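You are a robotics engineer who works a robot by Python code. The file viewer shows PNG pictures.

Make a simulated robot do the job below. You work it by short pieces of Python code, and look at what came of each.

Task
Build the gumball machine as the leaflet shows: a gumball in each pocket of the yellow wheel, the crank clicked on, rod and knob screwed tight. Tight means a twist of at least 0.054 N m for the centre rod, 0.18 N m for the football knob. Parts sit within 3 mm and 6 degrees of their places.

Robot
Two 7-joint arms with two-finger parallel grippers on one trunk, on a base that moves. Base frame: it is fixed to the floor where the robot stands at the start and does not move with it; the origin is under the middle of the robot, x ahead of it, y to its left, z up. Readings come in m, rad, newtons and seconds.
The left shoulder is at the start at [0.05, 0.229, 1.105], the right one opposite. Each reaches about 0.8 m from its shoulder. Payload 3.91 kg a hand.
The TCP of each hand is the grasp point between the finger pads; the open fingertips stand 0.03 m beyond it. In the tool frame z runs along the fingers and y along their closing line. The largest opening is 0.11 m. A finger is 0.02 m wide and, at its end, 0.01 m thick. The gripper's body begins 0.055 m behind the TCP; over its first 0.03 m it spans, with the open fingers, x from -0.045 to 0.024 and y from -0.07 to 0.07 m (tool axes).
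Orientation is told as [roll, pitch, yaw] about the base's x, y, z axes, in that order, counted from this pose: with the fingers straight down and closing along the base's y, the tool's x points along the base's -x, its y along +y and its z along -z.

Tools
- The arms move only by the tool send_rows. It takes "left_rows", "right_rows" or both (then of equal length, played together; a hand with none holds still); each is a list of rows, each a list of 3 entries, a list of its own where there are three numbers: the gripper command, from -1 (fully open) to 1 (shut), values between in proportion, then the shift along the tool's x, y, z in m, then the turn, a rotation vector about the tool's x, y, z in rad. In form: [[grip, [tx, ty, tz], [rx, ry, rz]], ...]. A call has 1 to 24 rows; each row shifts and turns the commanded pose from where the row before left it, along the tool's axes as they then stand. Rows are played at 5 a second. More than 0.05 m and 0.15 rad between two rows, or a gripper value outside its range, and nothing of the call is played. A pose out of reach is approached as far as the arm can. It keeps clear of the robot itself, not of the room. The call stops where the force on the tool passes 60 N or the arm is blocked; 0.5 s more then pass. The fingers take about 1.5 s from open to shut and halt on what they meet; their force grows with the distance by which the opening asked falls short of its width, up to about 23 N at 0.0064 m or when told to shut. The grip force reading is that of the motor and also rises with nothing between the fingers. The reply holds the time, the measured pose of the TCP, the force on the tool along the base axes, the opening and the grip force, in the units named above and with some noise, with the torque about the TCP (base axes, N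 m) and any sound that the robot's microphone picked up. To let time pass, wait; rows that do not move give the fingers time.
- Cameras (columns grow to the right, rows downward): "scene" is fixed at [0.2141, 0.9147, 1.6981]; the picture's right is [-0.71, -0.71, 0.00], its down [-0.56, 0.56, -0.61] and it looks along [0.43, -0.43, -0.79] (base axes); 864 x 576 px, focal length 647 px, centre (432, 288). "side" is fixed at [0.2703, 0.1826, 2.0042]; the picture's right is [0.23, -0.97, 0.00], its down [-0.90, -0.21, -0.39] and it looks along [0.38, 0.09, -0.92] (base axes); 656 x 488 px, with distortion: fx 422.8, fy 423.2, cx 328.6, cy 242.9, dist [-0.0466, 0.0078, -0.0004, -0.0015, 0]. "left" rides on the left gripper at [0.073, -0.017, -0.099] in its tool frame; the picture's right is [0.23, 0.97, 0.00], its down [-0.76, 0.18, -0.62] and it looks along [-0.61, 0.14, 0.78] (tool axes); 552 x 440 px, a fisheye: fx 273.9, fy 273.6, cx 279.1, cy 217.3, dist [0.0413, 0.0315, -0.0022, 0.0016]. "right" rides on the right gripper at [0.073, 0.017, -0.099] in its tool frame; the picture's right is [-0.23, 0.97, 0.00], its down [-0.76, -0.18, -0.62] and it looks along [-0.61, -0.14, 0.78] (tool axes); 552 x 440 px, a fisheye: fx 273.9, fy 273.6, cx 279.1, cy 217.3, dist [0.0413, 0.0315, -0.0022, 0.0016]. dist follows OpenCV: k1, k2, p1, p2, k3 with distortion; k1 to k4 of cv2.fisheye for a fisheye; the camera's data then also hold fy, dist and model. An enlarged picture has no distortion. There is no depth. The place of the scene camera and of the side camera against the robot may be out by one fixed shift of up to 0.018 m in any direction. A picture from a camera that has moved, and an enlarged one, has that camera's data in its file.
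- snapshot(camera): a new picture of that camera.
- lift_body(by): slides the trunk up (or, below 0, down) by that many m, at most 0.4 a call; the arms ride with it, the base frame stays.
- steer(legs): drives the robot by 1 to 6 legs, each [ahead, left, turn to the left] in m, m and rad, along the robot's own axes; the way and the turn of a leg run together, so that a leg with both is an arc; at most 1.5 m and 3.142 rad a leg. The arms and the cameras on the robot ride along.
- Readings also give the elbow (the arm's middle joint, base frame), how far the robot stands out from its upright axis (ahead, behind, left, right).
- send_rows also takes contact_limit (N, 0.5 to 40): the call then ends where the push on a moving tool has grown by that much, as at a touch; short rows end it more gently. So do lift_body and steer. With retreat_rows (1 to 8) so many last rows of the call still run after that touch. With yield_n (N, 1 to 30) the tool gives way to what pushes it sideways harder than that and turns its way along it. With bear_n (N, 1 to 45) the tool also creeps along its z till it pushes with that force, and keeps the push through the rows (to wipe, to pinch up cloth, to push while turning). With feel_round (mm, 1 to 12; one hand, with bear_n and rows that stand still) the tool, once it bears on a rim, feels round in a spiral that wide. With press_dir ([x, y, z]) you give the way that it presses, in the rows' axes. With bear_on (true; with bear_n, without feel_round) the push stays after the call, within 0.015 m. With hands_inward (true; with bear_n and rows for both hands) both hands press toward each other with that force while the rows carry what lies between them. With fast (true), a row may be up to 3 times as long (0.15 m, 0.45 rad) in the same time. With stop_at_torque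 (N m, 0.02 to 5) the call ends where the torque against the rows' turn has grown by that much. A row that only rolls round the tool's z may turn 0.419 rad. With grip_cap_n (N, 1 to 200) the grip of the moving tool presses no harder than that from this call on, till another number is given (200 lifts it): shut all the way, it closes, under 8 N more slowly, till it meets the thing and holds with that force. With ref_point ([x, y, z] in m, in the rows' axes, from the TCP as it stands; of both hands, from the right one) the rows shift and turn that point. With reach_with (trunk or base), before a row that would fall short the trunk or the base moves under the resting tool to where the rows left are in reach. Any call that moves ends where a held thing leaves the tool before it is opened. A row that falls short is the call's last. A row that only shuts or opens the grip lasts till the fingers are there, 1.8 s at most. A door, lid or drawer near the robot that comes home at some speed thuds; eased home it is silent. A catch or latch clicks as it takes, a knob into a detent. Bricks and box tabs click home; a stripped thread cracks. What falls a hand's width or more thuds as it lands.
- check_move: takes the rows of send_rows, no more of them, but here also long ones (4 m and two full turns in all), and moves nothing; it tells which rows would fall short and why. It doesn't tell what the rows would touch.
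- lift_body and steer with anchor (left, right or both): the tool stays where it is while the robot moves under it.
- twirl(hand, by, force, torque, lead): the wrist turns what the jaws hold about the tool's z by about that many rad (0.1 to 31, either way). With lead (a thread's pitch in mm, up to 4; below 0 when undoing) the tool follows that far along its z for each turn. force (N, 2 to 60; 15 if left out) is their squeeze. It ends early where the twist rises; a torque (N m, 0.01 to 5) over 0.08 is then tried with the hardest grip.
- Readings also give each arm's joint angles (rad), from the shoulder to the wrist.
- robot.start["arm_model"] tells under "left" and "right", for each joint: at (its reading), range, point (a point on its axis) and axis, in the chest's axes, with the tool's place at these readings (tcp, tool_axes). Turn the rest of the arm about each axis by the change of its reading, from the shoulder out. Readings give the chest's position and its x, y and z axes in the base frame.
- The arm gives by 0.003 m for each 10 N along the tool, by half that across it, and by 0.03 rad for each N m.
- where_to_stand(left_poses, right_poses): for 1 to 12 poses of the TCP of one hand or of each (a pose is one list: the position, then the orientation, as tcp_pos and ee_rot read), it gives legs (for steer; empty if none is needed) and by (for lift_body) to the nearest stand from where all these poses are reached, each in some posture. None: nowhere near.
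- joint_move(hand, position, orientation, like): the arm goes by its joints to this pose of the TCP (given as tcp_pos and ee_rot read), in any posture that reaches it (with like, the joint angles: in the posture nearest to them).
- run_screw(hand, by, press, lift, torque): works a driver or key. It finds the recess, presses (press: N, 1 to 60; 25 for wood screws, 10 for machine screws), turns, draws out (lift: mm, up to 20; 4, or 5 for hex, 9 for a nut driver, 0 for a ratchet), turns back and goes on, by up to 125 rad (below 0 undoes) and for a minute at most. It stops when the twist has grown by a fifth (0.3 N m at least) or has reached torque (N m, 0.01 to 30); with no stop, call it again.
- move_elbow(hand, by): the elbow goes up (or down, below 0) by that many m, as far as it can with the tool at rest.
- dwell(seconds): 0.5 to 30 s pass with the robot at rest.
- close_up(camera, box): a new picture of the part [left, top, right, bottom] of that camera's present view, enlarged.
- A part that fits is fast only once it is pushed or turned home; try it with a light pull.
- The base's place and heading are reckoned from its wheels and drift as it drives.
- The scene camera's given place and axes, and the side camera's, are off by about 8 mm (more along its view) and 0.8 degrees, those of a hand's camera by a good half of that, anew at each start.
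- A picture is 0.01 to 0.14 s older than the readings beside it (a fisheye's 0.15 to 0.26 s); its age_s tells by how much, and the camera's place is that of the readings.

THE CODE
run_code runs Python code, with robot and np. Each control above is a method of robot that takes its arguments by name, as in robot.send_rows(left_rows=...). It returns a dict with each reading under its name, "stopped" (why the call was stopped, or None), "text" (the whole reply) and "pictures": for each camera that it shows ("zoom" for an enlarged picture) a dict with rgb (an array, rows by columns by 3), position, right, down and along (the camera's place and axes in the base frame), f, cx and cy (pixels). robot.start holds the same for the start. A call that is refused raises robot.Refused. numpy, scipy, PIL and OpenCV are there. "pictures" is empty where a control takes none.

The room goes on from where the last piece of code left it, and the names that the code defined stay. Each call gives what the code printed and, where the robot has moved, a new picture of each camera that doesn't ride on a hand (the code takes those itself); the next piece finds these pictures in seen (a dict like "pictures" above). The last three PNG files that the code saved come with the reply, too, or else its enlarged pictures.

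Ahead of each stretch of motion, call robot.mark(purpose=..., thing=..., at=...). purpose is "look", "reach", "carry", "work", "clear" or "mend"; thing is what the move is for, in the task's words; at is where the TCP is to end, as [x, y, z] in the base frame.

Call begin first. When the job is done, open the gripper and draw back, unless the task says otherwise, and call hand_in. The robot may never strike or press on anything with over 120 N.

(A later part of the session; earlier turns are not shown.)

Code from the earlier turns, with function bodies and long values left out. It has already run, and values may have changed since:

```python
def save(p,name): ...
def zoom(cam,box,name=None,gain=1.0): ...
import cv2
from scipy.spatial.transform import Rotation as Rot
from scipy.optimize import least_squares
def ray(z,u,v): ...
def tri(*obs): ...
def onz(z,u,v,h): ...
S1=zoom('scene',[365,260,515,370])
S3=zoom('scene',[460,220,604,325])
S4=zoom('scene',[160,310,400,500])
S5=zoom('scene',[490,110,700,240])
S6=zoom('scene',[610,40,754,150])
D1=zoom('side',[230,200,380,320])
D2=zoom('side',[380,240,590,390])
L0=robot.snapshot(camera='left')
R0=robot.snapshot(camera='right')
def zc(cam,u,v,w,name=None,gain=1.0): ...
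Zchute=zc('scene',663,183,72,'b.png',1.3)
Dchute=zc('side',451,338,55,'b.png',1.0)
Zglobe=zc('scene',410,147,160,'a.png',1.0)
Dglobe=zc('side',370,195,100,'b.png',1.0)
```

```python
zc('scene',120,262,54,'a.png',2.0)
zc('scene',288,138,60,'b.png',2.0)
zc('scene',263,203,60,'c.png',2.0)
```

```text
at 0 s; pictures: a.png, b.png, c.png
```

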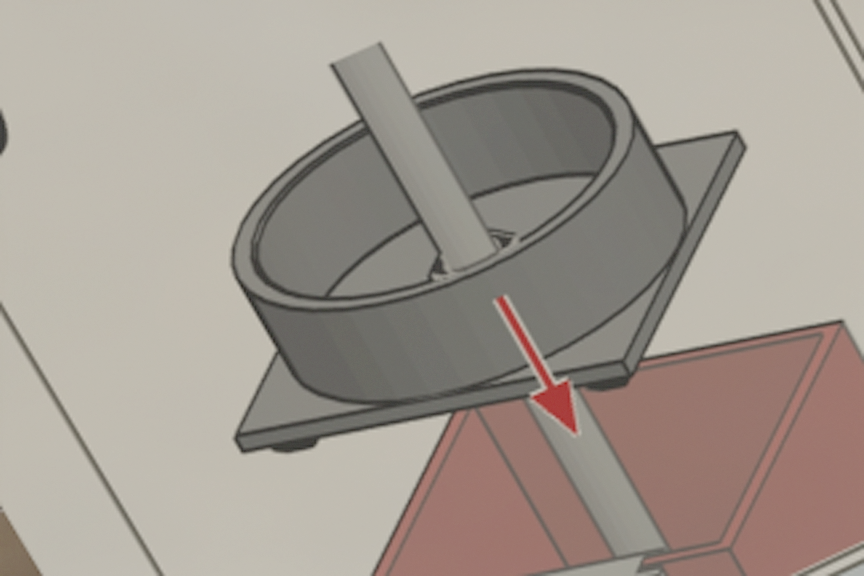

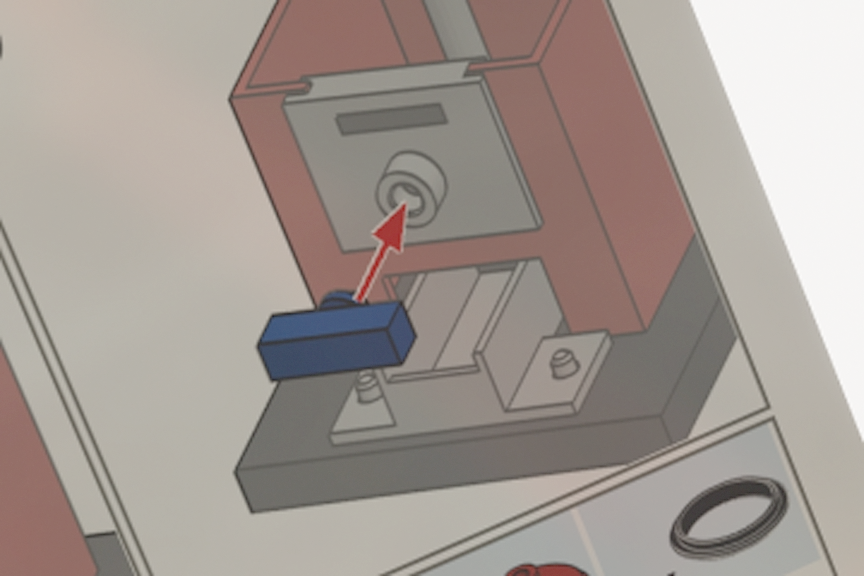

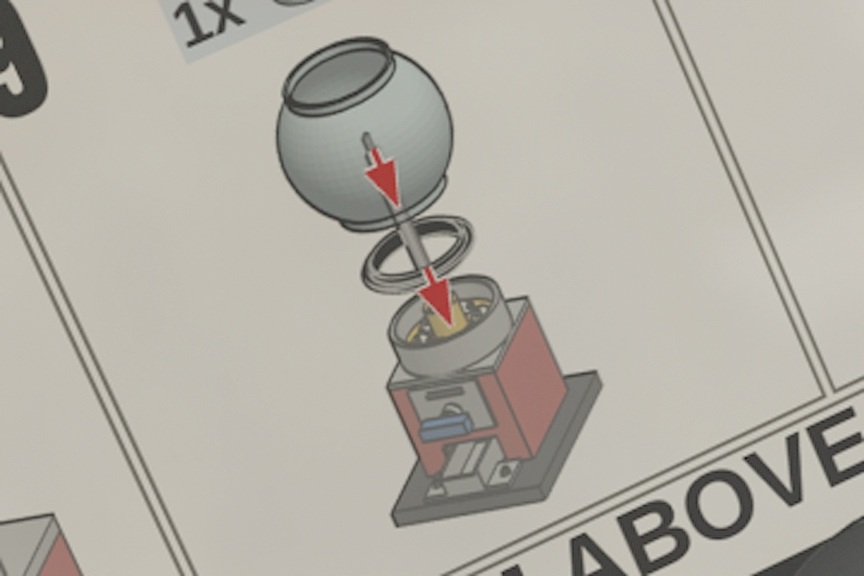

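```python
zc('side',205,122,36,'a.png',2.0)
zc('scene',300,236,66,'b.png',2.0)
zc('scene',176,247,60,'c.png',2.0)
```

```text
at 0 s; pictures: a.png, b.png, c.png
```

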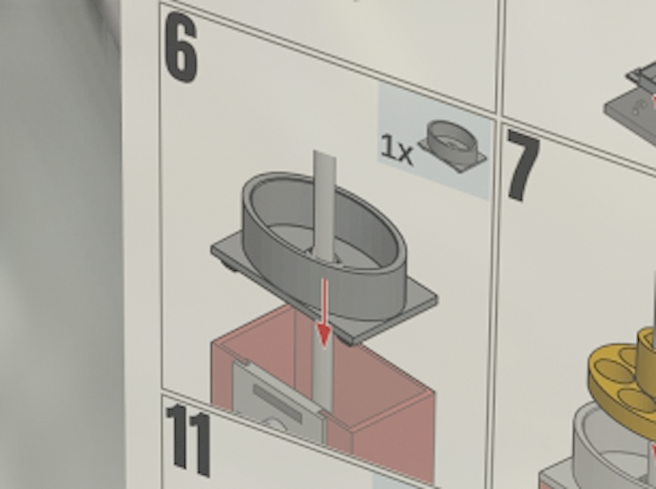

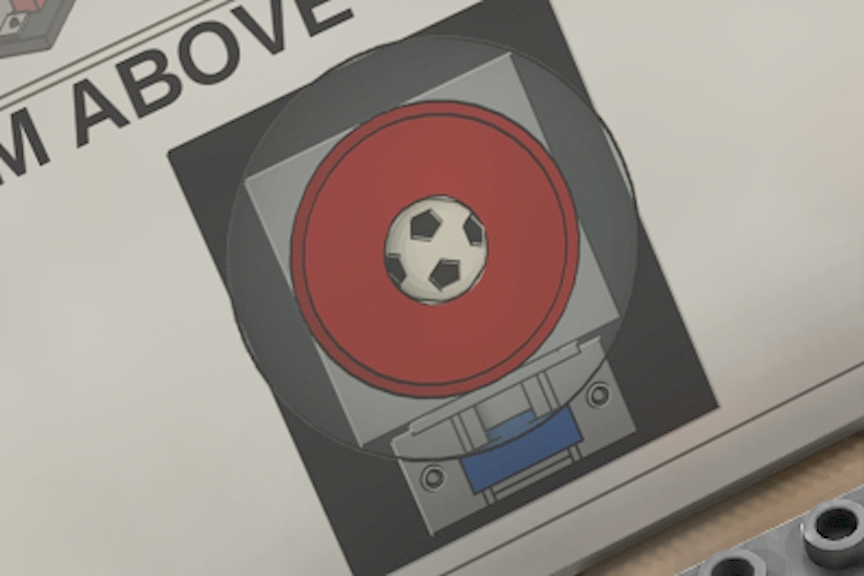

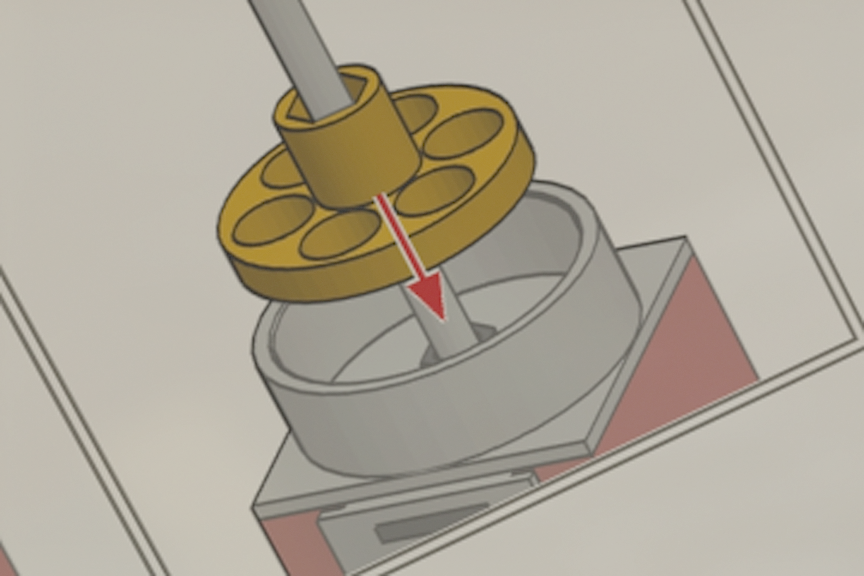

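```python
Zl=zoom('scene',[504,336,864,576],'a.png',1.4)
Dl=zoom('side',[230,330,500,488],'b.png',1.4)
Dc=zoom('side',[0,230,330,488],'c.png',1.4)
SC=robot.start['pictures']['scene'];SD=robot.start['pictures']['side']
for n,(u,v) in {'nearL':(216,534),'nearR':(807,148),'farL':(85,275),'farR':(640,43)}.items(): print(n,onz(SC,u,v,0.76))
for n,(u,v) in {'nearL':(132,240),'farR':(598,250),'nearR':(572,402)}.items(): print(n,onz(SD,u,v,0.76))
print('globe top',tri((Zglobe,409,135),(Dglobe,353,110)),'bot',tri((Zglobe,419,400),(Dglobe,331,240)))
print('leaflet G TL',tri((SC,36,178),(SD,191,69)),'TR',tri((SC,290,79),(SD,320,110)))
print('leaflet P TL',tri((SC,457,32),(SD,421,162)),'BL',tri((SC,497,183),(SD,390,246)),'BR',tri((SC,640,111),(SD,523,296)), )
print('G BL',onz(SC,135,346,0.76),'G BR',onz(SC,354,238,0.76))
```

```text
nearL [0.6316 0.93   0.76  ]
nearR [ 0.4202 -0.4559  0.76  ]
farL [1.2048 0.8381 0.76  ]
farR [ 0.9143 -0.5445  0.76  ]
nearL [0.6482 0.9242 0.76  ]
farR [ 0.96   -0.5523  0.76  ]
nearR [ 0.4684 -0.4751  0.76  ]
globe top (array([0.9922, 0.2086, 0.885 ]), [0.003, 0.003]) bot (array([0.995 , 0.2074, 0.7546]), [0.0019, 0.0019])
leaflet G TL (array([1.1424, 0.823 , 1.0307]), [0.0024, 0.0024]) TR (array([1.0787, 0.399 , 1.0276]), [0.002, 0.002])
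leaflet P TL (array([0.9715, 0.0873, 1.0283]), [0.0049, 0.0049]) BL (array([0.8224, 0.1114, 0.7612]), [0.004, 0.004]) BR (array([ 0.7578, -0.3234,  0.7463]), [0.0035, 0.0035])
G BL [0.9976 0.8515 0.76  ] G BR [0.9216 0.4233 0.76  ]
at 0 s; pictures: a.png, b.png, c.png
```

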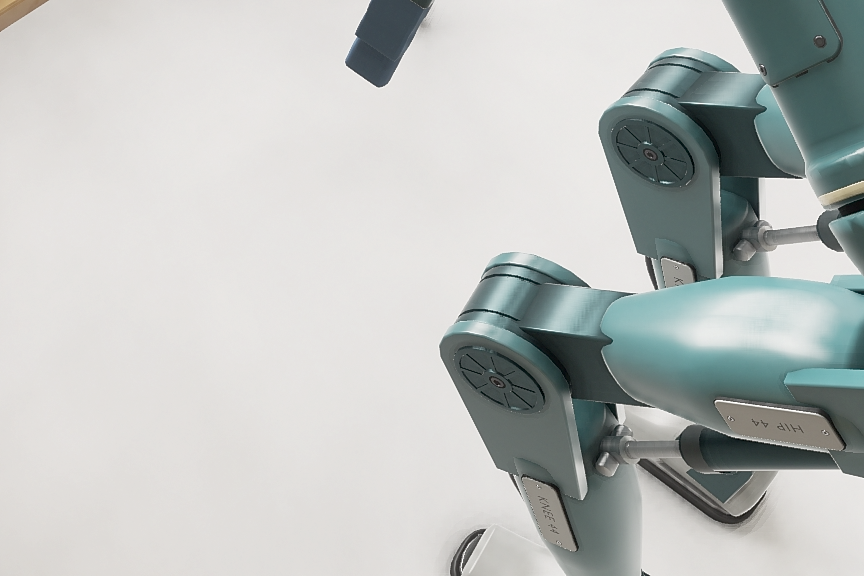

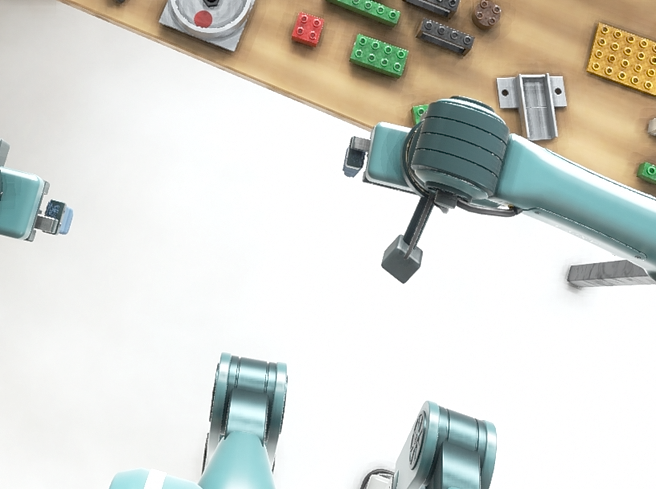

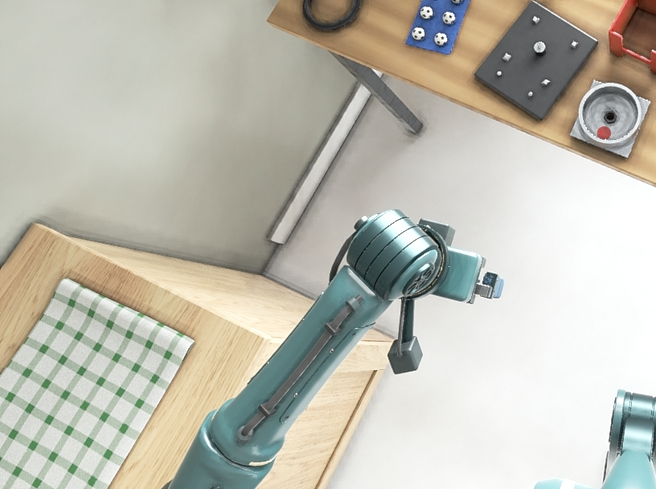

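```python
print('kneeL outer hub',tri((Zl,497,382),(Dl,214,385)))
print('kneeR inner hub',tri((Zl,650,155),(Dl,418,437)))
Lp=L0['pictures']['left'];Rp=R0['pictures']['right']
print('cab foot',onz(Dc,390,340,0.0),onz(Dc,390,368,0.0),onz(Lp,370,33,0.0))
print('cab back foot',onz(Dc,263,273,0.0),onz(Lp,437,79,0.0))
print('cab top corner',tri((Dc,268,338),(Lp,484,55)))
print('leg L foot',onz(Dc,417,131,0),onz(Lp,356,147,0),onz(Rp,467,85,0))
print('leg R foot',onz(Dl,572,272,0),onz(Lp,97,56,0),onz(Rp,174,92,0))
print('baseboard',onz(Dc,275,240,0),onz(Dc,378,88,0))
r=robot.where_to_stand(right_poses=[[0.56,-0.11,0.80,0,0,0],[0.76,-0.05,0.79,0,0,0]])
print(r)
r=robot.where_to_stand(left_poses=[[0.69,0.44,1.15,0,0,0],[0.69,0.44,0.8,0,0,0]],right_poses=[[0.56,-0.11,0.80,0,0,0],[0.76,-0.05,0.79,0,0,0],[0.69,0.44,0.8,0,0,0]])
print(r)
```

```text
kneeL outer hub (array([0.1538, 0.1908, 0.4176]), [0.0058, 0.0058])
kneeR inner hub (array([ 0.1602, -0.1006,  0.4136]), [0.0015, 0.0015])
cab foot [0.1627 0.7509 0.    ] [0.1046 0.7295 0.    ] [0.1421 0.7475 0.    ]
cab back foot [0.2359 1.1109 0.    ] [ 0.2171  1.1183 -0.    ]
cab top corner (array([0.1628, 0.6964, 0.7972]), [0.0049, 0.0049])
leg L foot [0.6661 0.8601 0.    ] [0.6523 0.8675 0.    ] [0.6795 0.8458 0.    ]
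leg R foot [ 0.4654 -0.4091  0.    ] [ 0.4439 -0.3965  0.    ] [ 0.4682 -0.4203  0.    ]
baseboard [0.3167 1.1141 0.    ] [0.7557 1.0036 0.    ]
{'stopped': None, 'text': 'legs: [[0.3, 0.0, 0.0]]\nby: 0.0', 'legs': [[0.3, 0.0, 0.0]], 'by': 0.0, 'pictures': {}}
{'stopped': None, 'text': 'legs: [[0.375, 0.3, 0.0]]\nby: 0.0', 'legs': [[0.375, 0.3, 0.0]], 'by': 0.0, 'pictures': {}}
at 0 s; pictures: scene, side
```

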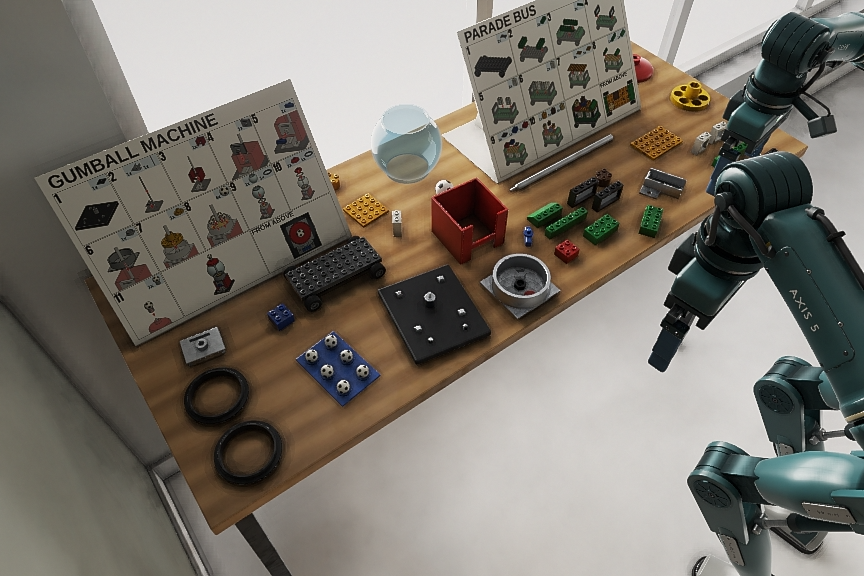

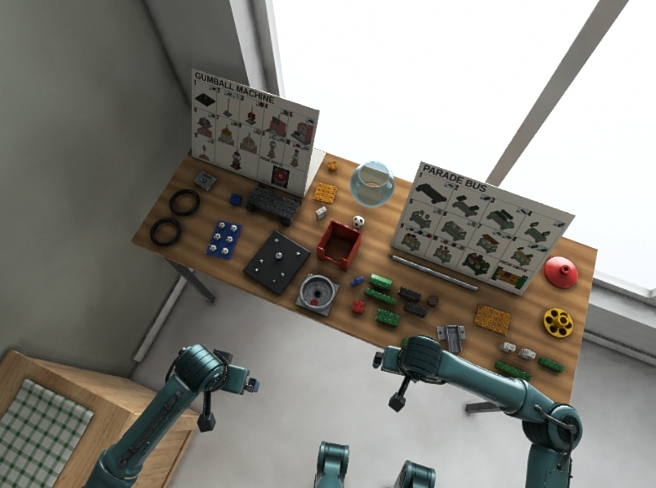

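```python
RfA=zc('right',180,215,110,'a.png',1.8)
RfB=zc('right',395,185,110,'b.png',1.8)
print({k:v for k,v in RfA.items() if k!='rgb'},RfA['rgb'].shape)
print({k:v for k,v in RfB.items() if k!='rgb'})
SfL=zc('scene',670,345,90,'c.png',2.0)
```

```text
{'position': array([0.3415, 0.0632, 1.1374]), 'right': array([ 0.2274,  0.9738, -0.0001]), 'down': array([ 0.761 , -0.1777,  0.624 ]), 'along': array([ 0.6076, -0.142 , -0.7815]), 'f': 1194.9, 'cx': 745.6, 'cy': 287.0, 'age_s': 0.19} (552, 552, 3)
{'position': array([0.3415, 0.0632, 1.1374]), 'right': array([ 0.2274,  0.9738, -0.0001]), 'down': array([ 0.761 , -0.1777,  0.624 ]), 'along': array([ 0.6076, -0.142 , -0.7815]), 'f': 1119.1, 'cx': -252.7, 'cy': 428.6, 'age_s': 0.19}
at 0 s; pictures: a.png, b.png, c.png
```

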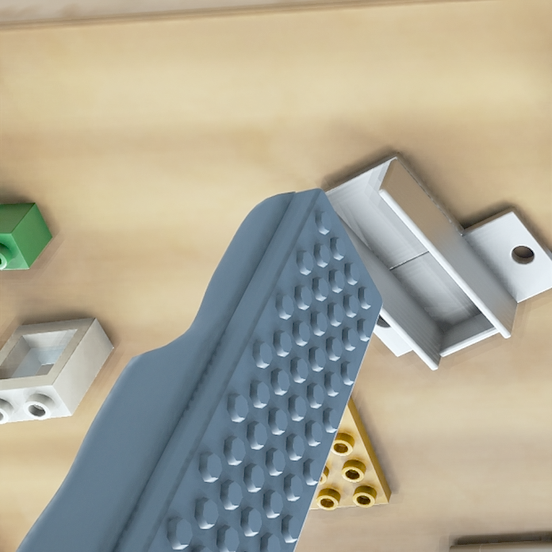

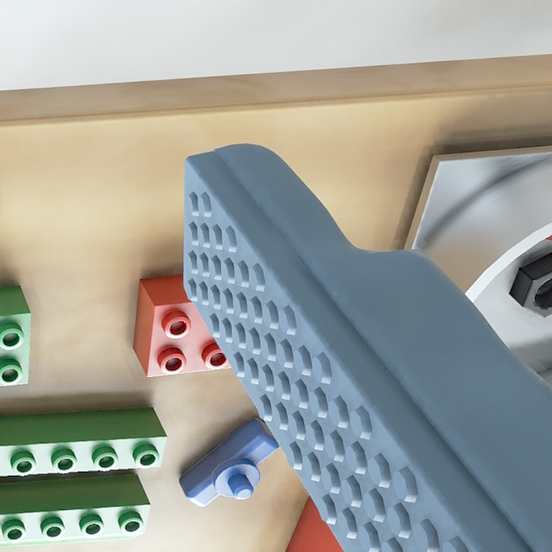

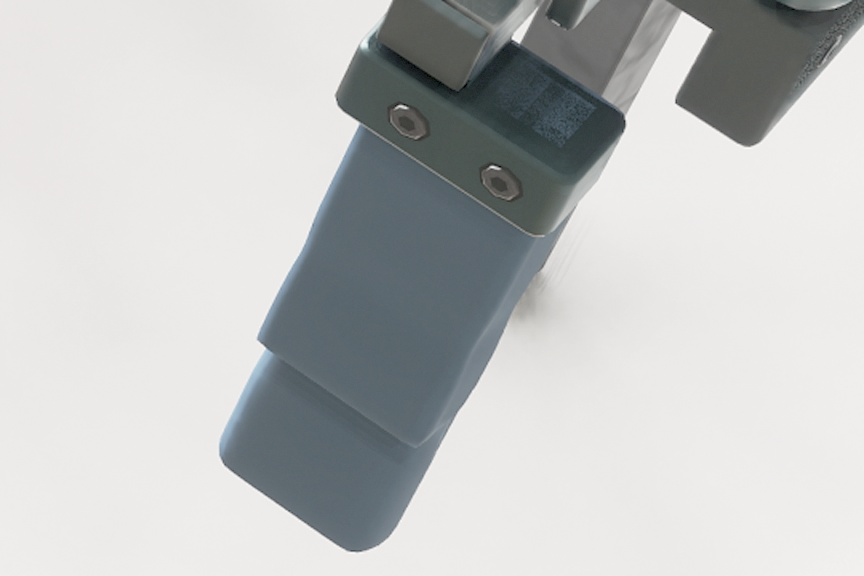

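```python
R_down=np.diag([-1.,1.,-1.])
def rpy2R(rpy): return Rot.from_euler('xyz',rpy).as_matrix()@R_down
def R2rpy(R): return Rot.from_matrix(R@R_down.T).as_euler('xyz')
def pose(rd,h): return np.array(rd[h+'_tcp_pos']),rpy2R(rd[h+'_ee_rot'])
p,R=pose(robot.start,'right')
for z,uv,y in [(RfA,(321,188),-.055),(RfA,(382,305),-.055),(RfB,(186,157),.055),(RfB,(184,290),.055)]:
    o,d=ray(z,*uv);o=R.T@(o-p);d=R.T@d
    print(o,o+d*(y-o[1])/d[1], o+d*(0.03-o[2])/d[2])
AM=robot.start['arm_model']
def fk(h,q):
    m=AM[h];R=np.eye(3);t=np.zeros(3);axs=[];pts=[]
    for i in range(7):
        a=np.array(m['axis'][i]);a=a/np.linalg.norm(a);c=np.array(m['point'][i])
        axs.append(R@a);pts.append(R@c+t)
        th=q[i]-m['at'][i];K=np.array([[0,-a[2],a[1]],[a[2],0,-a[0]],[-a[1],a[0],0]])
        Ri=np.eye(3)+np.sin(th)*K+(1-np.cos(th))*K@K
        t=R@(c-Ri@c)+t;R=R@Ri
    return R@np.array(m['tcp'])+t,R@np.array(m['tool_axes']).T,np.array(axs),np.array(pts)
for h in ('left','right'):
    P=np.array(AM[h]['point']);print(h,np.linalg.norm(P[3]-P[1]),np.linalg.norm(P[5]-P[3]),np.linalg.norm(np.array(AM[h]['tcp'])-P[5]))
    print(fk(h,np.zeros(7)))
```

```text
[ 0.073   0.0181 -0.0995] [ 0.0017 -0.055   0.0291] [ 0.0012 -0.0555  0.03  ]
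[ 0.073   0.0181 -0.0995] [-0.0178 -0.055   0.0284] [-0.019  -0.0559  0.03  ]
[ 0.073   0.0181 -0.0995] [0.0061 0.055  0.0226] [0.0021 0.0572 0.03  ]
[ 0.073   0.0181 -0.0995] [-0.0126  0.055   0.0229] [-0.0176  0.0572  0.03  ]
left 0.31061827055084834 0.30065982438629874 0.19
(array([ 0.0501,  0.2289, -0.8   ]), array([[-1.    ,  0.0001,  0.0002],
       [ 0.0001,  1.    , -0.0001],
       [-0.0002, -0.0001, -1.    ]]), array([[ 0.    , -1.    ,  0.    ],
       [ 1.    ,  0.    , -0.    ],
       [ 0.    , -0.0001,  1.    ],
       [-0.    , -1.    ,  0.    ],
       [-0.0001,  0.0001,  1.    ],
       [-0.0001, -1.    ,  0.0001],
       [-0.0002,  0.0001,  1.    ]]), array([[ 0.05  ,  0.1646,  0.    ],
       [ 0.05  ,  0.229 ,  0.    ],
       [ 0.05  ,  0.229 , -0.093 ],
       [ 0.07  ,  0.229 , -0.31  ],
       [ 0.05  ,  0.229 , -0.406 ],
       [ 0.05  ,  0.229 , -0.61  ],
       [ 0.05  ,  0.229 , -0.665 ]]))
right 0.3106297635449636 0.3006022787671444 0.19
(array([ 0.05  , -0.229 , -0.7999]), array([[-1.    , -0.0001,  0.    ],
       [-0.0001,  1.    ,  0.0001],
       [-0.    ,  0.0001, -1.    ]]), array([[ 0.    , -1.    ,  0.    ],
       [-1.    ,  0.    ,  0.    ],
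       [-0.0001,  0.0001, -1.    ],
       [ 0.0001, -1.    , -0.0001],
       [-0.0001,  0.    , -1.    ],
       [ 0.0001, -1.    , -0.0001],
       [ 0.    ,  0.0001, -1.    ]]), array([[ 0.05  , -0.1646,  0.    ],
       [ 0.05  , -0.229 ,  0.    ],
       [ 0.05  , -0.229 , -0.093 ],
       [ 0.07  , -0.229 , -0.31  ],
       [ 0.0499, -0.229 , -0.406 ],
       [ 0.0499, -0.229 , -0.6099],
       [ 0.0499, -0.229 , -0.6649]]))
at 0 s; pictures: none, as the robot has not moved
```

```python
A1=zc('scene',600,220,150,'a.png',1.3)
A2=zc('side',395,300,115,'b.png',1.2)
A3=zc('right',305,215,150,'c.png',1.3)
```

```text
at 0 s; pictures: a.png, b.png, c.png
```

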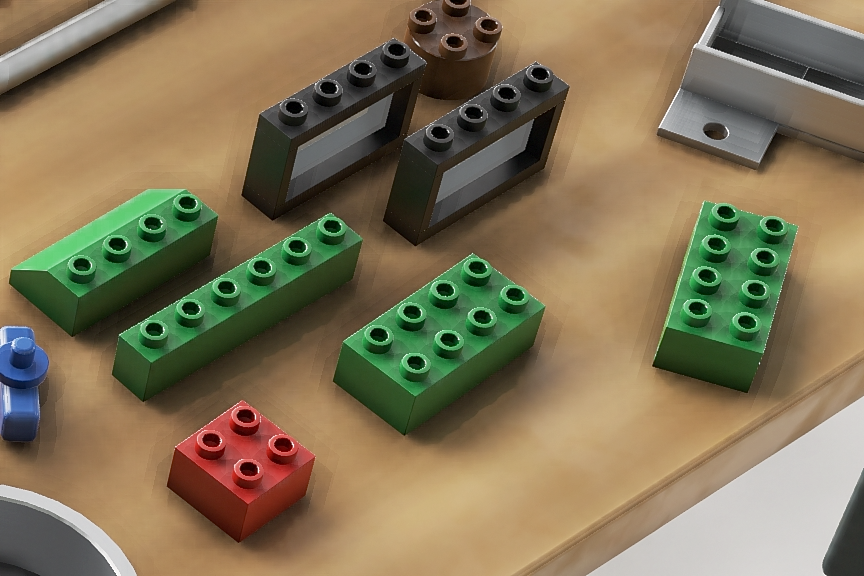

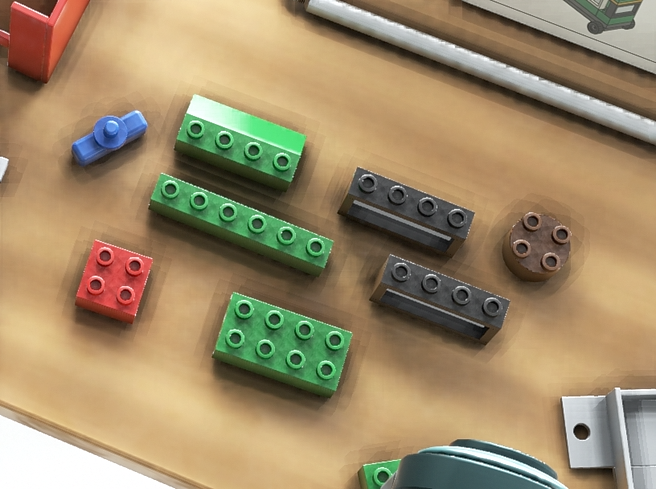

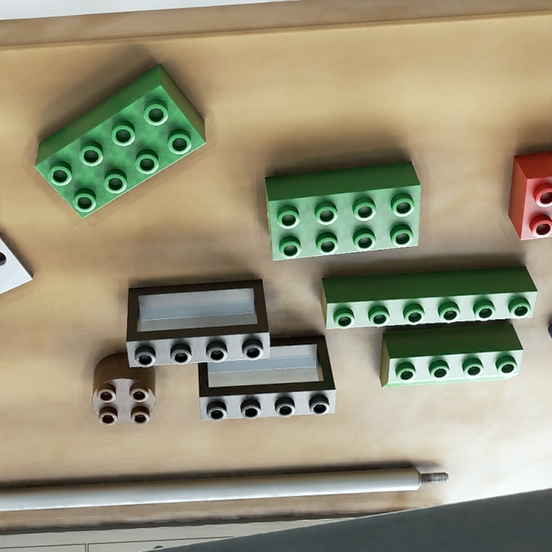

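```python
A4=zc('right',500,205,100,'a.png',1.6)
A5=zc('left',265,240,110,'b.png',1.3)
A6=zc('right',110,235,120,'c.png',1.4)
```

```text
at 0 s; pictures: a.png, b.png, c.png
```

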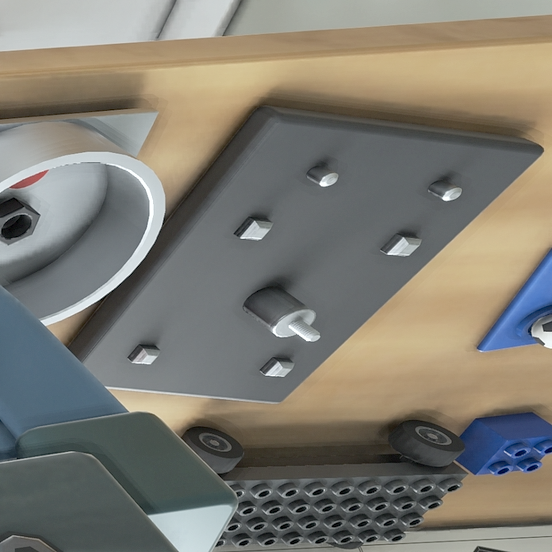

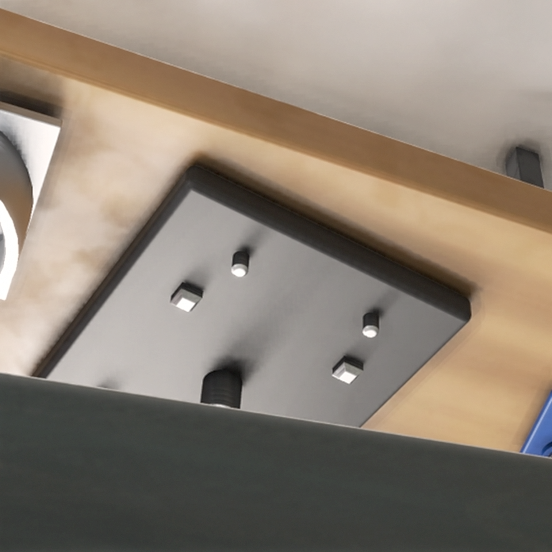

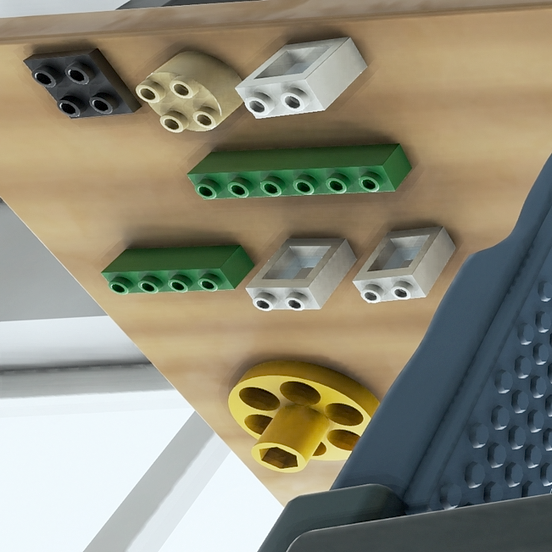

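```python
LfA=zc('left',160,185,130,'a.png',1.8)
LfB=zc('left',365,235,120,'b.png',1.6)
A7=zc('left',50,185,100,'c.png',1.4)
```

```text
at 0 s; pictures: a.png, b.png, c.png
```

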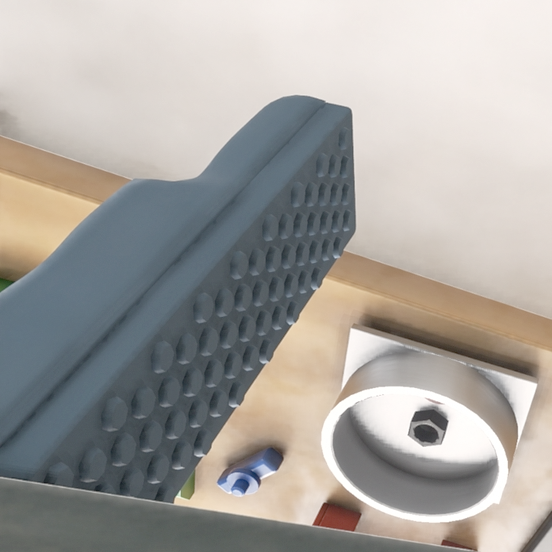

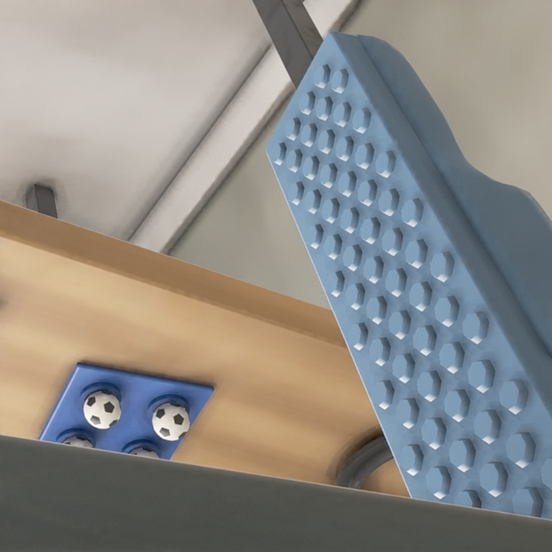

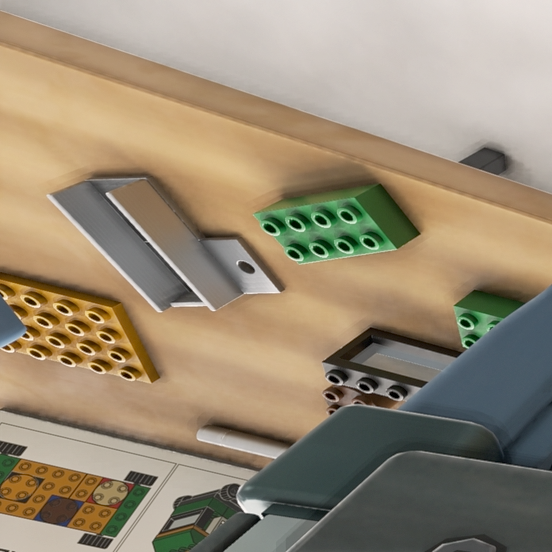

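```python
A8=zc('scene',320,300,150,'a.png',1.5)
A9=zc('side',262,215,115,'b.png',1.4)
A10=zc('side',520,335,115,'c.png',1.2)
```

```text
at 0 s; pictures: a.png, b.png, c.png
```

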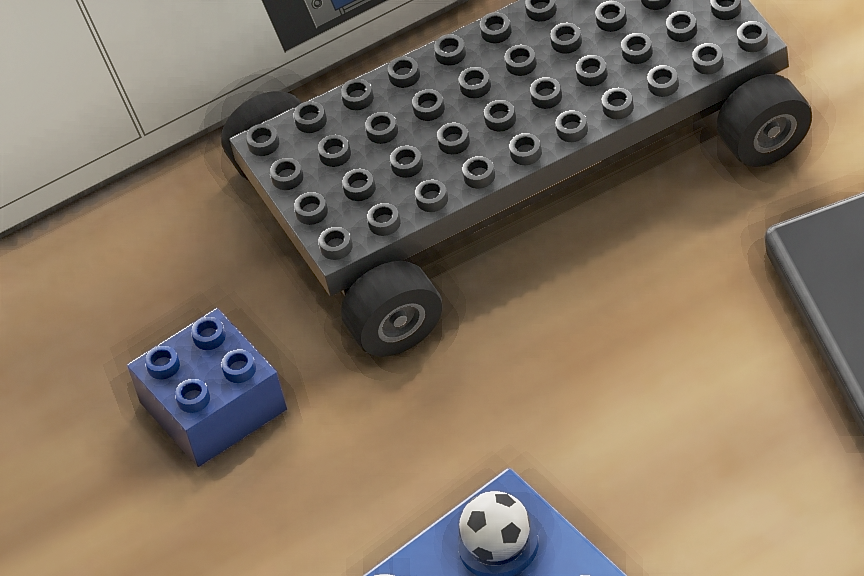

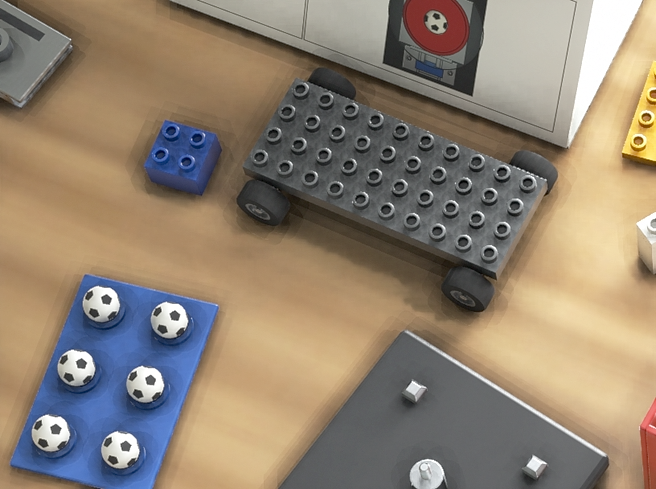

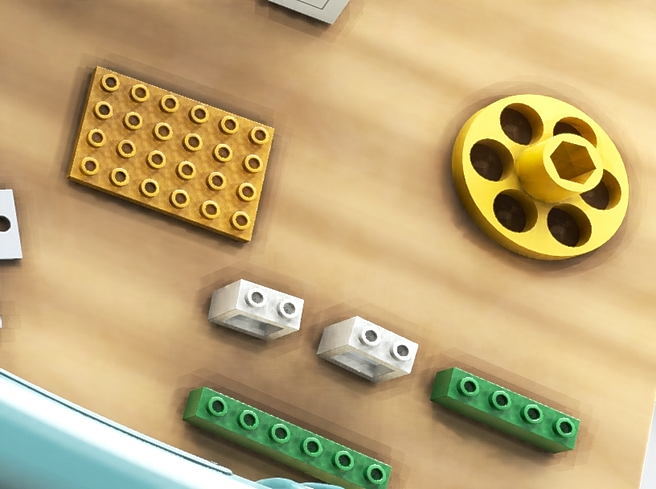

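```python
def mount(h):
    s=1 if h=='right' else -1
    pos=np.array([0.073,0.017*s,-0.099]);al=np.array([-0.6075,-0.1415*s,0.7816]);al/=np.linalg.norm(al)
    ri=np.array([-0.017*s,0.073,0]);ri/=np.linalg.norm(ri);dn=np.cross(al,ri)
    return pos,np.stack([ri,dn,al],1)
def orth(z):
    M=np.stack([z['right'],z['down'],z['along']],1);U,_,Vt=np.linalg.svd(M);return U@Vt
def camof(z):
    p=np.array(z['position'])
    if np.linalg.norm(p-SC['position'])<1e-3:return 'scene'
    if np.linalg.norm(p-SD['position'])<1e-3:return 'side'
    return z['cam']
for z in (RfA,RfB,A3,A4,A6,Rp): z['cam']='right';z['stand']=0
for z in (LfA,LfB,A5,A7,Lp): z['cam']='left';z['stand']=0
OBS=[]
def add(z,**kw):
    for k,uv in kw.items(): OBS.append((z,k,uv))
add(A1,g8a=(378,336),g8b=(477,267),g8c=(415,364),g8d=(514,295),g6a=(153,331),g6b=(331,226),sla=(81,266),slb=(187,204),w1a=(292,108),w1b=(396,50),w2a=(438,134),w2b=(539,73),
    ra=(210,441),rb=(245,416),rc=(283,444),rd=(248,470),h8a=(697,309),h8b=(746,323),h8c=(724,213),h8d=(774,226),brn=(454,41),chL=(715,130),crank=(22,345))
add(A2,g8a=(244,308),g8b=(335,340),g8c=(235,337),g8d=(326,370),g6a=(170,188),g6b=(316,246),sla=(195,128),slb=(283,161),w1a=(367,182),w1b=(458,217),w2a=(401,271),w2b=(493,306),
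    ra=(105,256),rb=(135,265),rc=(126,294),rd=(96,285),h8a=(383,477),brn=(521,248),chL=(581,431),crank=(111,127))
add(A3,g8a=(402,239),g8b=(290,247),g8c=(403,207),g8d=(288,216),g6a=(520,309),g6b=(345,319),sla=(507,367),slb=(405,375),w1a=(319,408),w1b=(216,412),w2a=(253,351),w2b=(145,357),
    rb=(543,226),rc=(546,196),h8a=(179,143),h8b=(156,113),h8c=(85,202),h8d=(60,175),brn=(140,395))
add(RfB,rb=(171,362),rc=(177,324),crank=(243,492),g6a=(148,459),sla=(131,525))
add(RfA,chL=(523,254))
add(A7,h8a=(371,241),h8b=(347,214),h8c=(294,254),h8d=(271,228),chL=(246,267),w2b=(334,380),g8d=(466,323),ypa=(99,367),ypb=(96,315))
add(LfA,crank=(238,491),hop=(427,433))
add(S1,stud=(379,172),locBL=(216,174),locBR=(437,94),locFL=(318,355),locFR=(544,268),pinL=(383,414),pinR=(565,342))
add(D1,stud=(220,220),hop=(379,381),locFL=(147,247),locFR=(236,303),pinL=(131,284),pinR=(201,330))
add(S3,hop=(368,341))
add(A9,locBL=(413,390),locBR=(536,465),cha=(260,157),chb=(489,253),chc=(301,90),bla=(160,155),blb=(198,138),ball1=(169,320),ball6=(50,433),ball5=(120,450),ball2=(101,303))
add(A8,cha=(334,239),chb=(752,33),chc=(262,137),bla=(192,392),blb=(207,329),ball1=(494,525))
add(S4,ball6=(623,232),ball5=(682,185),ball2=(527,139))
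add(A4,stud=(314,336),locBL=(282,370),locBR=(148,357),locFL=(408,246),locFR=(259,231),pinL=(453,193),pinR=(330,179))
add(A5,pinL=(370,332),pinR=(239,271),locFL=(347,376),locFR=(185,303))
add(LfB,ball5=(102,409),ball6=(171,422))
add(A10,ypa=(110,82),ypb=(89,165),ypc=(259,135),ypd=(240,220),wa=(256,298),wb=(288,308),wc=(369,336),wd=(402,351),g4a=(468,385),g4b=(565,427),k6a=(217,406),k6b=(376,474),wheel=(573,160))
add(A6,wa=(401,293),wb=(370,296),wc=(294,303),wd=(262,304),g4a=(208,284),g4b=(118,287),k6a=(369,184),k6b=(205,191),wheel=(279,458))
add(S6,wa=(537,506),wb=(561,489),wc=(622,448),wd=(649,434),wheel=(498,235),ypc=(320,457),ypd=(412,516),ypa=(192,533))
add(S5,ypa=(601,153),ypb=(674,201))
FOBS=[(RfA,(1,-1),(321,188)),(RfA,(-1,-1),(382,305)),(RfB,(1,1),(186,157)),(RfB,(-1,1),(184,290)),
      (LfA,(1,-1),(351,108)),(LfA,(-1,-1),(355,229)),(LfB,(1,1),(330,33)),(LfB,(-1,1),(266,150))]
LEVEL=[['g8a','g8b','g8c','g8d','g6a','g6b','sla','slb','ra','rb','rc','rd','h8a','h8b','h8c','h8d','brn','bla','blb','g4a','g4b','k6a','k6b'],['locBL','locBR','locFL','locFR'],['pinL','pinR'],['ypa','ypb','ypc','ypd'],['w1a','w1b','w2a','w2b'],['wa','wb','wc','wd'],['ball1','ball2','ball5','ball6'],['cha','chb','chc']]
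CAMS=['scene','side','left','right']
CAL={c:np.zeros(6) for c in CAMS};DR={0:np.zeros(4)};LM={};FG=np.array([0.0098,0.055,0.03])
def Dmat(d):
    # drift: turn about the machine's place, then shift
    Rz=Rot.from_rotvec([0,0,d[3]]).as_matrix();c=np.array([0.69,0.44,0])
    return Rz,c-Rz@c+d[:3]
def campose(z,cal=None,dr=None):
    cal=cal or CAL;dr=dr or DR
    if '_R' not in z: z['_R']=orth(z)
    c=camof(z);R=z['_R'];p=np.array(z['position'])+R@cal[c][:3];R=R@Rot.from_rotvec(cal[c][3:]).as_matrix()
    if c in('left','right'):
        Rz,t=Dmat(dr[z['stand']]);p=Rz@p+t;R=Rz@R
    return p,R
def nrm(z,u,v):
    if z.get('dist') is None: return np.array([(u-z['cx'])/z['f'],(v-z['cy'])/z['f'],1.])
    o,d=ray(z,u,v);d=orth(z).T@d;return d/d[2]
def ray2(z,u,v):
    p,R=campose(z);d=R@nrm(z,u,v);return p,d/np.linalg.norm(d)
def tri2(*obs):
    A=np.zeros((3,3));b=np.zeros(3);rs=[]
    for z,u,v in obs:
        o,d=ray2(z,u,v);M=np.eye(3)-np.outer(d,d);A+=M;b+=M@o;rs.append((o,M))
    p=np.linalg.lstsq(A,b,rcond=None)[0]
    return p,[round(float(np.linalg.norm(M@(p-o))),4) for o,M in rs]
def onz2(z,u,v,h):
    o,d=ray2(z,u,v);return o+d*(h-o[2])/d[2]
def proj(z,P):
    p,R=campose(z);X=(np.atleast_2d(P)-p)@R
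    if z.get('dist') is None: return np.stack([z['cx']+z['f']*X[:,0]/X[:,2],z['cy']+z['f']*X[:,1]/X[:,2]],1)
    K=np.array([[z['f'],0,z['cx']],[0,z.get('fy',z['f']),z['cy']],[0,0,1]],float)
    if 'fish' in z['model']: return cv2.fisheye.projectPoints(X[None].astype(float),np.zeros(3),np.zeros(3),K,np.array(z['dist'],float))[0][0]
    return cv2.projectPoints(X,np.zeros(3),np.zeros(3),K,np.array(z['dist'],float))[0][:,0]
TOBS=[] # (fixed view, uv, point in reported base frame, stand)
def bundle(verbose=True):
    global FG
    names=sorted({k for _,k,_ in OBS});stands=[s for s in DR if s!=0]
    for k in names:
        if k not in LM: LM[k]=tri2(*[(z,*uv) for z,kk,uv in OBS if kk==k])[0]
    ni={k:i for i,k in enumerate(names)}
    views={}
    for z,k,uv in OBS:
        key=(camof(z),tuple(np.round(z['position'],4)),z.get('stand'));views.setdefault(key,[z,[],[],[]]);n=nrm(z,*uv);views[key][1].append(ni[k]);views[key][2].append(n);views[key][3].append(z['f'])
    vk=list(views);hv=[k for k in vk if k[0] in('left','right')]
    x0=np.concatenate([CAL[c] for c in CAMS]+[FG]+[DR[s] for s in stands]+[np.zeros(6*len(hv))]+[LM[k] for k in names])
    def un(x):
        cal={c:x[6*i:6*i+6] for i,c in enumerate(CAMS)};fg=x[24:27];dr={0:np.zeros(4)};o=27
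        for s in stands: dr[s]=x[o:o+4];o+=4
        vn=x[o:o+6*len(hv)].reshape(-1,6);o+=6*len(hv)
        return cal,fg,dr,vn,x[o:].reshape(-1,3)
    def res(x,det=False):
        cal,fg,dr,vn,P=un(x);out=[];info=[]
        for key in vk:
            z,idx,n,f=views[key];p,R=campose(z,cal,dr)
            if key in hv:
                e=vn[hv.index(key)];p=p+e[:3];R=R@Rot.from_rotvec(e[3:]).as_matrix()
            X=(P[idx]-p)@R;e=(X[:,:2]/X[:,2:]-np.array(n)[:,:2])*np.array(f)[:,None];out.append(e.ravel()/1.2)
            if det: info+=[(key[0],names[i],ee) for i,ee in zip(idx,e)]
        for z,(sx,sy),uv in FOBS:
            h=z['cam'];mp,mR=mount(h);p=mp+mR@cal[h][:3];R=mR@Rot.from_rotvec(cal[h][3:]).as_matrix()
            X=R.T@(np.array([sx*fg[0],sy*(fg[1]-0.055+z.get('open',0.11)/2),fg[2]])-p);e=(X[:2]/X[2]-nrm(z,*uv)[:2])*z['f'];out.append(e/2.5)
            if det: info.append((h,'finger',e))
        for z,uv,Q,s in TOBS:
            Rz,t=Dmat(dr[s]);p,R=campose(z,cal,dr);X=R.T@(Rz@Q+t-p);e=(X[:2]/X[2]-nrm(z,*uv)[:2])*X[2];out.append(e/0.001)
            if det: info.append((camof(z),'tool(mm)',e*1000))
        for g in LEVEL:
            zz=P[[ni[k] for k in g if k in ni],2];out.append((zz-zz.mean())/0.0002)
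        for c in CAMS:
            out.append(cal[c]/(np.array([.013,.013,.016,.014,.014,.014]) if c in('scene','side') else np.array([.005,.005,.006,.008,.008,.008])))
        out.append((fg-[0.0098,0.055,0.03])/[0.0005,0.0005,0.0008])
        for s in stands: out.append(dr[s]/[0.02,0.02,0.0005,0.03])
        out.append((vn/[.0006,.0006,.0006,.001,.001,.001]).ravel())
        return info if det else np.concatenate(out)
    s=least_squares(res,x0,x_scale=0.003,loss='soft_l1',f_scale=2.0)
    cal,fg,dr,vn,P=un(s.x);FG=fg.copy()
    for c in CAMS: CAL[c]=cal[c].copy()
    for k in stands: DR[k]=dr[k].copy()
    for k in names: LM[k]=P[ni[k]].copy()
    sd=np.sqrt(np.diag(np.linalg.inv(s.jac.T@s.jac)))
    if verbose:
        for i,c in enumerate(CAMS): print(c,CAL[c],'sd',sd[6*i:6*i+6])
        print('FG',FG,'DR',DR);info=res(s.x,True)
        print('rms',np.sqrt(np.mean([e@e for _,_,e in info])))
        print([(a,b,np.round(e,1).tolist()) for a,b,e in info if np.linalg.norm(e)>2.5])
        if 'stud' in ni: print('stud',LM['stud'],'sd',un(sd)[4][ni['stud']])
    return vn
bundle()
for k in ['stud','pinL','pinR','locBL','locBR','locFL','locFR','chL','crank','hop','wheel','g8a','ball1','ypa']: print(k,LM[k])
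for a,b,n in [('g6a','g6b',5),('cha','chb',9),('k6a','k6b',5),('ypa','ypc',5),('g8a','g8b',3)]: print(np.linalg.norm(LM[a]-LM[b])/n)
```

```text
scene [-0.0002  0.0083  0.0102  0.0113  0.0048  0.0108] sd [0.0033 0.0033 0.0036 0.0028 0.0024 0.0021]
side [-0.0008 -0.0011  0.0022  0.     -0.0009  0.0005] sd [0.0044 0.0068 0.0032 0.0056 0.0035 0.0024]
left [ 0.0013  0.0004  0.008  -0.008  -0.0039 -0.0026] sd [0.0004 0.0007 0.0014 0.0034 0.0022 0.0018]
right [-0.0033 -0.0055 -0.002   0.0057  0.0078  0.0094] sd [0.0004 0.0008 0.0015 0.0037 0.0021 0.0019]
FG [0.0096 0.0552 0.0298] DR {0: array([0., 0., 0., 0.])}
rms 2.1547857434945237
[('left', 'ypa', [24.7, 6.3])]
stud [0.6895 0.4384 0.8205] sd [0.0023 0.0012 0.0023]
stud [0.6895 0.4384 0.8205]
pinL [0.6337 0.4934 0.7973]
pinR [0.6114 0.4331 0.7973]
locBL [0.7417 0.4625 0.7945]
locBR [0.7133 0.3861 0.7945]
locFL [0.6655 0.4908 0.7946]
locFR [0.6376 0.4146 0.7945]
chL [ 0.5753 -0.0758  0.7791]
crank [0.6729 0.1908 0.7999]
hop [0.6049 0.2971 0.7964]
wheel [ 0.6824 -0.4129  0.8146]
g8a [0.5936 0.1045 0.7978]
ball1 [0.7529 0.6082 0.7893]
ypa [ 0.6795 -0.1859  0.7847]
0.016139689036029685
0.016112111795132562
0.016174631551039473
0.016013589783608183
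0.01615909951006728
at 0 s; pictures: none, as the robot has not moved
```

```python
OBS[:]=[o for o in OBS if not(o[0] is A7 and o[1]=='ypa')]
bundle()
def Rz(a): return Rot.from_rotvec([0,0,a]).as_matrix()
def Ry(a): return Rot.from_rotvec([0,a,0]).as_matrix()
def Rx(a): return Rot.from_rotvec([a,0,0]).as_matrix()
rad=np.radians;deg=np.degrees
def TR(yaw,tilt=0,roll=0):
    "tool pointing down, tipped by tilt toward heading yaw; roll 0: camera on the under/near side; 180: on top"
    return Rz(rad(yaw))@Ry(-rad(tilt))@R_down@Rz(rad(roll))
def ik(h,p,R,q0,it=60):
    lo,hi=np.array(AM[h]['range']).T;q=np.array(q0,float);mid=(lo+hi)/2
    for i in range(it):
        pp,RR,a,c=fk(h,q);e=np.r_[p-pp,0.3*Rot.from_matrix(R@RR.T).as_rotvec()]
        J=np.vstack([np.cross(a,pp-c).T,0.3*a.T]);Ji=J.T@np.linalg.inv(J@J.T+1e-4*np.eye(6))
        u=(q-mid)/(hi-mid);g=-0.25*u**7 if i<it-6 else 0*u
        dq=Ji@e+(np.eye(7)-Ji@J)@g;m=np.abs(dq).max()
        if m>0.4:dq*=0.4/m
        q=np.clip(q+dq,lo,hi)
    pp,RR,a,c=fk(h,q);err=np.linalg.norm(p-pp)+0.3*np.linalg.norm(Rot.from_matrix(R@RR.T).as_rotvec())
    return q,err,min((q-lo).min(),(hi-q).min()),c
def tochest(stand,p,R):
    x,y,hd,cz=stand;Q=Rz(rad(hd));return Q.T@(np.array(p)-[x,y,cz]),Q.T@R
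def iks(h,stand,p,R,n=10,seed=0):
    p,R=tochest(stand,p,R);rng=np.random.default_rng(seed);lo,hi=np.array(AM[h]['range']).T;out=[]
    for k in range(n):
        q0=AM[h]['at'] if k==0 else lo+(hi-lo)*rng.uniform(0.15,0.85,7)
        q,e,m,c=ik(h,p,R,q0)
        if e<2e-3 and not any(np.abs(q-o[0]).max()<0.5 for o in out): out.append((q,m,c[3]))
    return out
def show(h,stand,p,R,name='',n=10):
    o=iks(h,stand,p,R,n);print(name,h,'none' if not o else '')
    for q,m,e in sorted(o,key=lambda t:-t[1])[:3]: print('    ',np.round(q,2),'m',round(m,2),'elbow',np.round(e,2))
Tz=LM['g8a'][2]-0.0237;print('table',Tz)
chL=tri2((Zchute,269,405),(Dchute,192,178),(RfA,523,254));print(chL)
chR=onz2(Dchute,453,170,chL[0][2]);print(chR,np.linalg.norm(chR-chL[0]))
print('wall tops',tri2((Zchute,289,112),(Dchute,403,87)),tri2((Zchute,226,227),(Dchute,267,90)),tri2((Zchute,714,255),(Dchute,448,391)),tri2((Zchute,657,374),(Dchute,309,396)))
print('rod',tri2((S5,85,351),(D2,22,59),(A3,447,477)),tri2((S5,503,131),(D2,298,161),(A7,199,433)))
stA=(0.27,0.25,12,1.105)
show('right',stA,[0.55,-0.11,0.81],TR(15),'chute15');show('right',stA,[0.55,-0.11,0.81],TR(-165),'chute-165')
show('right',stA,[0.64,0.46,0.83],TR(-20),'place-20');show('right',stA,[0.64,0.46,0.83],TR(160),'place160')
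```

```text
scene [0.0031 0.0063 0.0114 0.0099 0.0034 0.0099] sd [0.0032 0.0032 0.0036 0.0027 0.0024 0.0021]
side [ 0.0017  0.0016  0.0048  0.0013 -0.0029 -0.0002] sd [0.0043 0.0067 0.0031 0.0056 0.0035 0.0024]
left [ 0.0016  0.0005  0.008  -0.0079 -0.0055 -0.0026] sd [0.0004 0.0007 0.0014 0.0033 0.0022 0.0018]
right [-0.0036 -0.0056 -0.002   0.0055  0.0094  0.0088] sd [0.0004 0.0008 0.0015 0.0037 0.0021 0.0019]
FG [0.0096 0.0551 0.0298] DR {0: array([0., 0., 0., 0.])}
rms 0.8060160863350365
[]
stud [0.6877 0.4375 0.8221] sd [0.0023 0.0012 0.0023]
table 0.7756233865940134
(array([ 0.574 , -0.0749,  0.7808]), [0.0003, 0.0002, 0.0002])
[ 0.5909 -0.1373  0.7808] 0.06457823975431529
wall tops (array([ 0.6034, -0.1183,  0.7995]), [0.0, 0.0]) (array([ 0.5951, -0.0861,  0.7996]), [0.0, 0.0]) (array([ 0.5331, -0.1369,  0.7997]), [0.0, 0.0]) (array([ 0.5244, -0.1048,  0.7999]), [0.0001, 0.0001])
rod (array([0.7751, 0.1171, 0.7837]), [0.0008, 0.0009, 0.0004]) (array([ 0.7289, -0.1665,  0.7836]), [0.0018, 0.0013, 0.0005])
chute15 right 
     [ 1.02  1.95 -1.62  2.4   1.27 -1.05  0.48] m 0.11 elbow [-0.03 -0.52  0.05]
     [ 1.69 -0.18  2.11  2.4   1.89  1.14  0.82] m 0.11 elbow [ 0.36 -0.19  0.03]
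     [-0.29  2.27 -0.75  2.4  -1.88  0.36 -2.33] m 0.11 elbow [ 0.12 -0.47  0.18]
chute-165 right 
     [ 0.04  2.1  -0.91  2.4   1.31 -0.62 -2.49] m 0.11 elbow [ 0.06 -0.5   0.14]
     [ 1.67 -0.19  2.1   2.4   1.9   1.16 -2.31] m 0.11 elbow [ 0.36 -0.19  0.02]
     [ 2.57  0.63  2.45  2.4   0.4  -0.1  -1.35] m 0.11 elbow [ 0.19 -0.42  0.2 ]
place-20 right 
     [ 1.37 -0.14 -1.62  1.29  1.39 -1.5   2.  ] m 0.26 elbow [ 0.35 -0.17 -0.06]
     [ 1.46 -0.15 -1.72  1.29 -1.64  1.42 -1.13] m 0.25 elbow [ 0.35 -0.16 -0.04]
     [ 0.98 -0.22 -1.13  1.29  0.82 -1.87  1.82] m 0.14 elbow [ 0.3  -0.14 -0.16]
place160 right 
     [ 1.33 -0.14 -1.56  1.29  1.33 -1.55 -1.15] m 0.26 elbow [ 0.35 -0.17 -0.07]
     [ 1.51 -0.16 -1.78  1.29 -1.57  1.36  2.01] m 0.24 elbow [ 0.35 -0.16 -0.02]
at 0 s; pictures: none, as the robot has not moved
```

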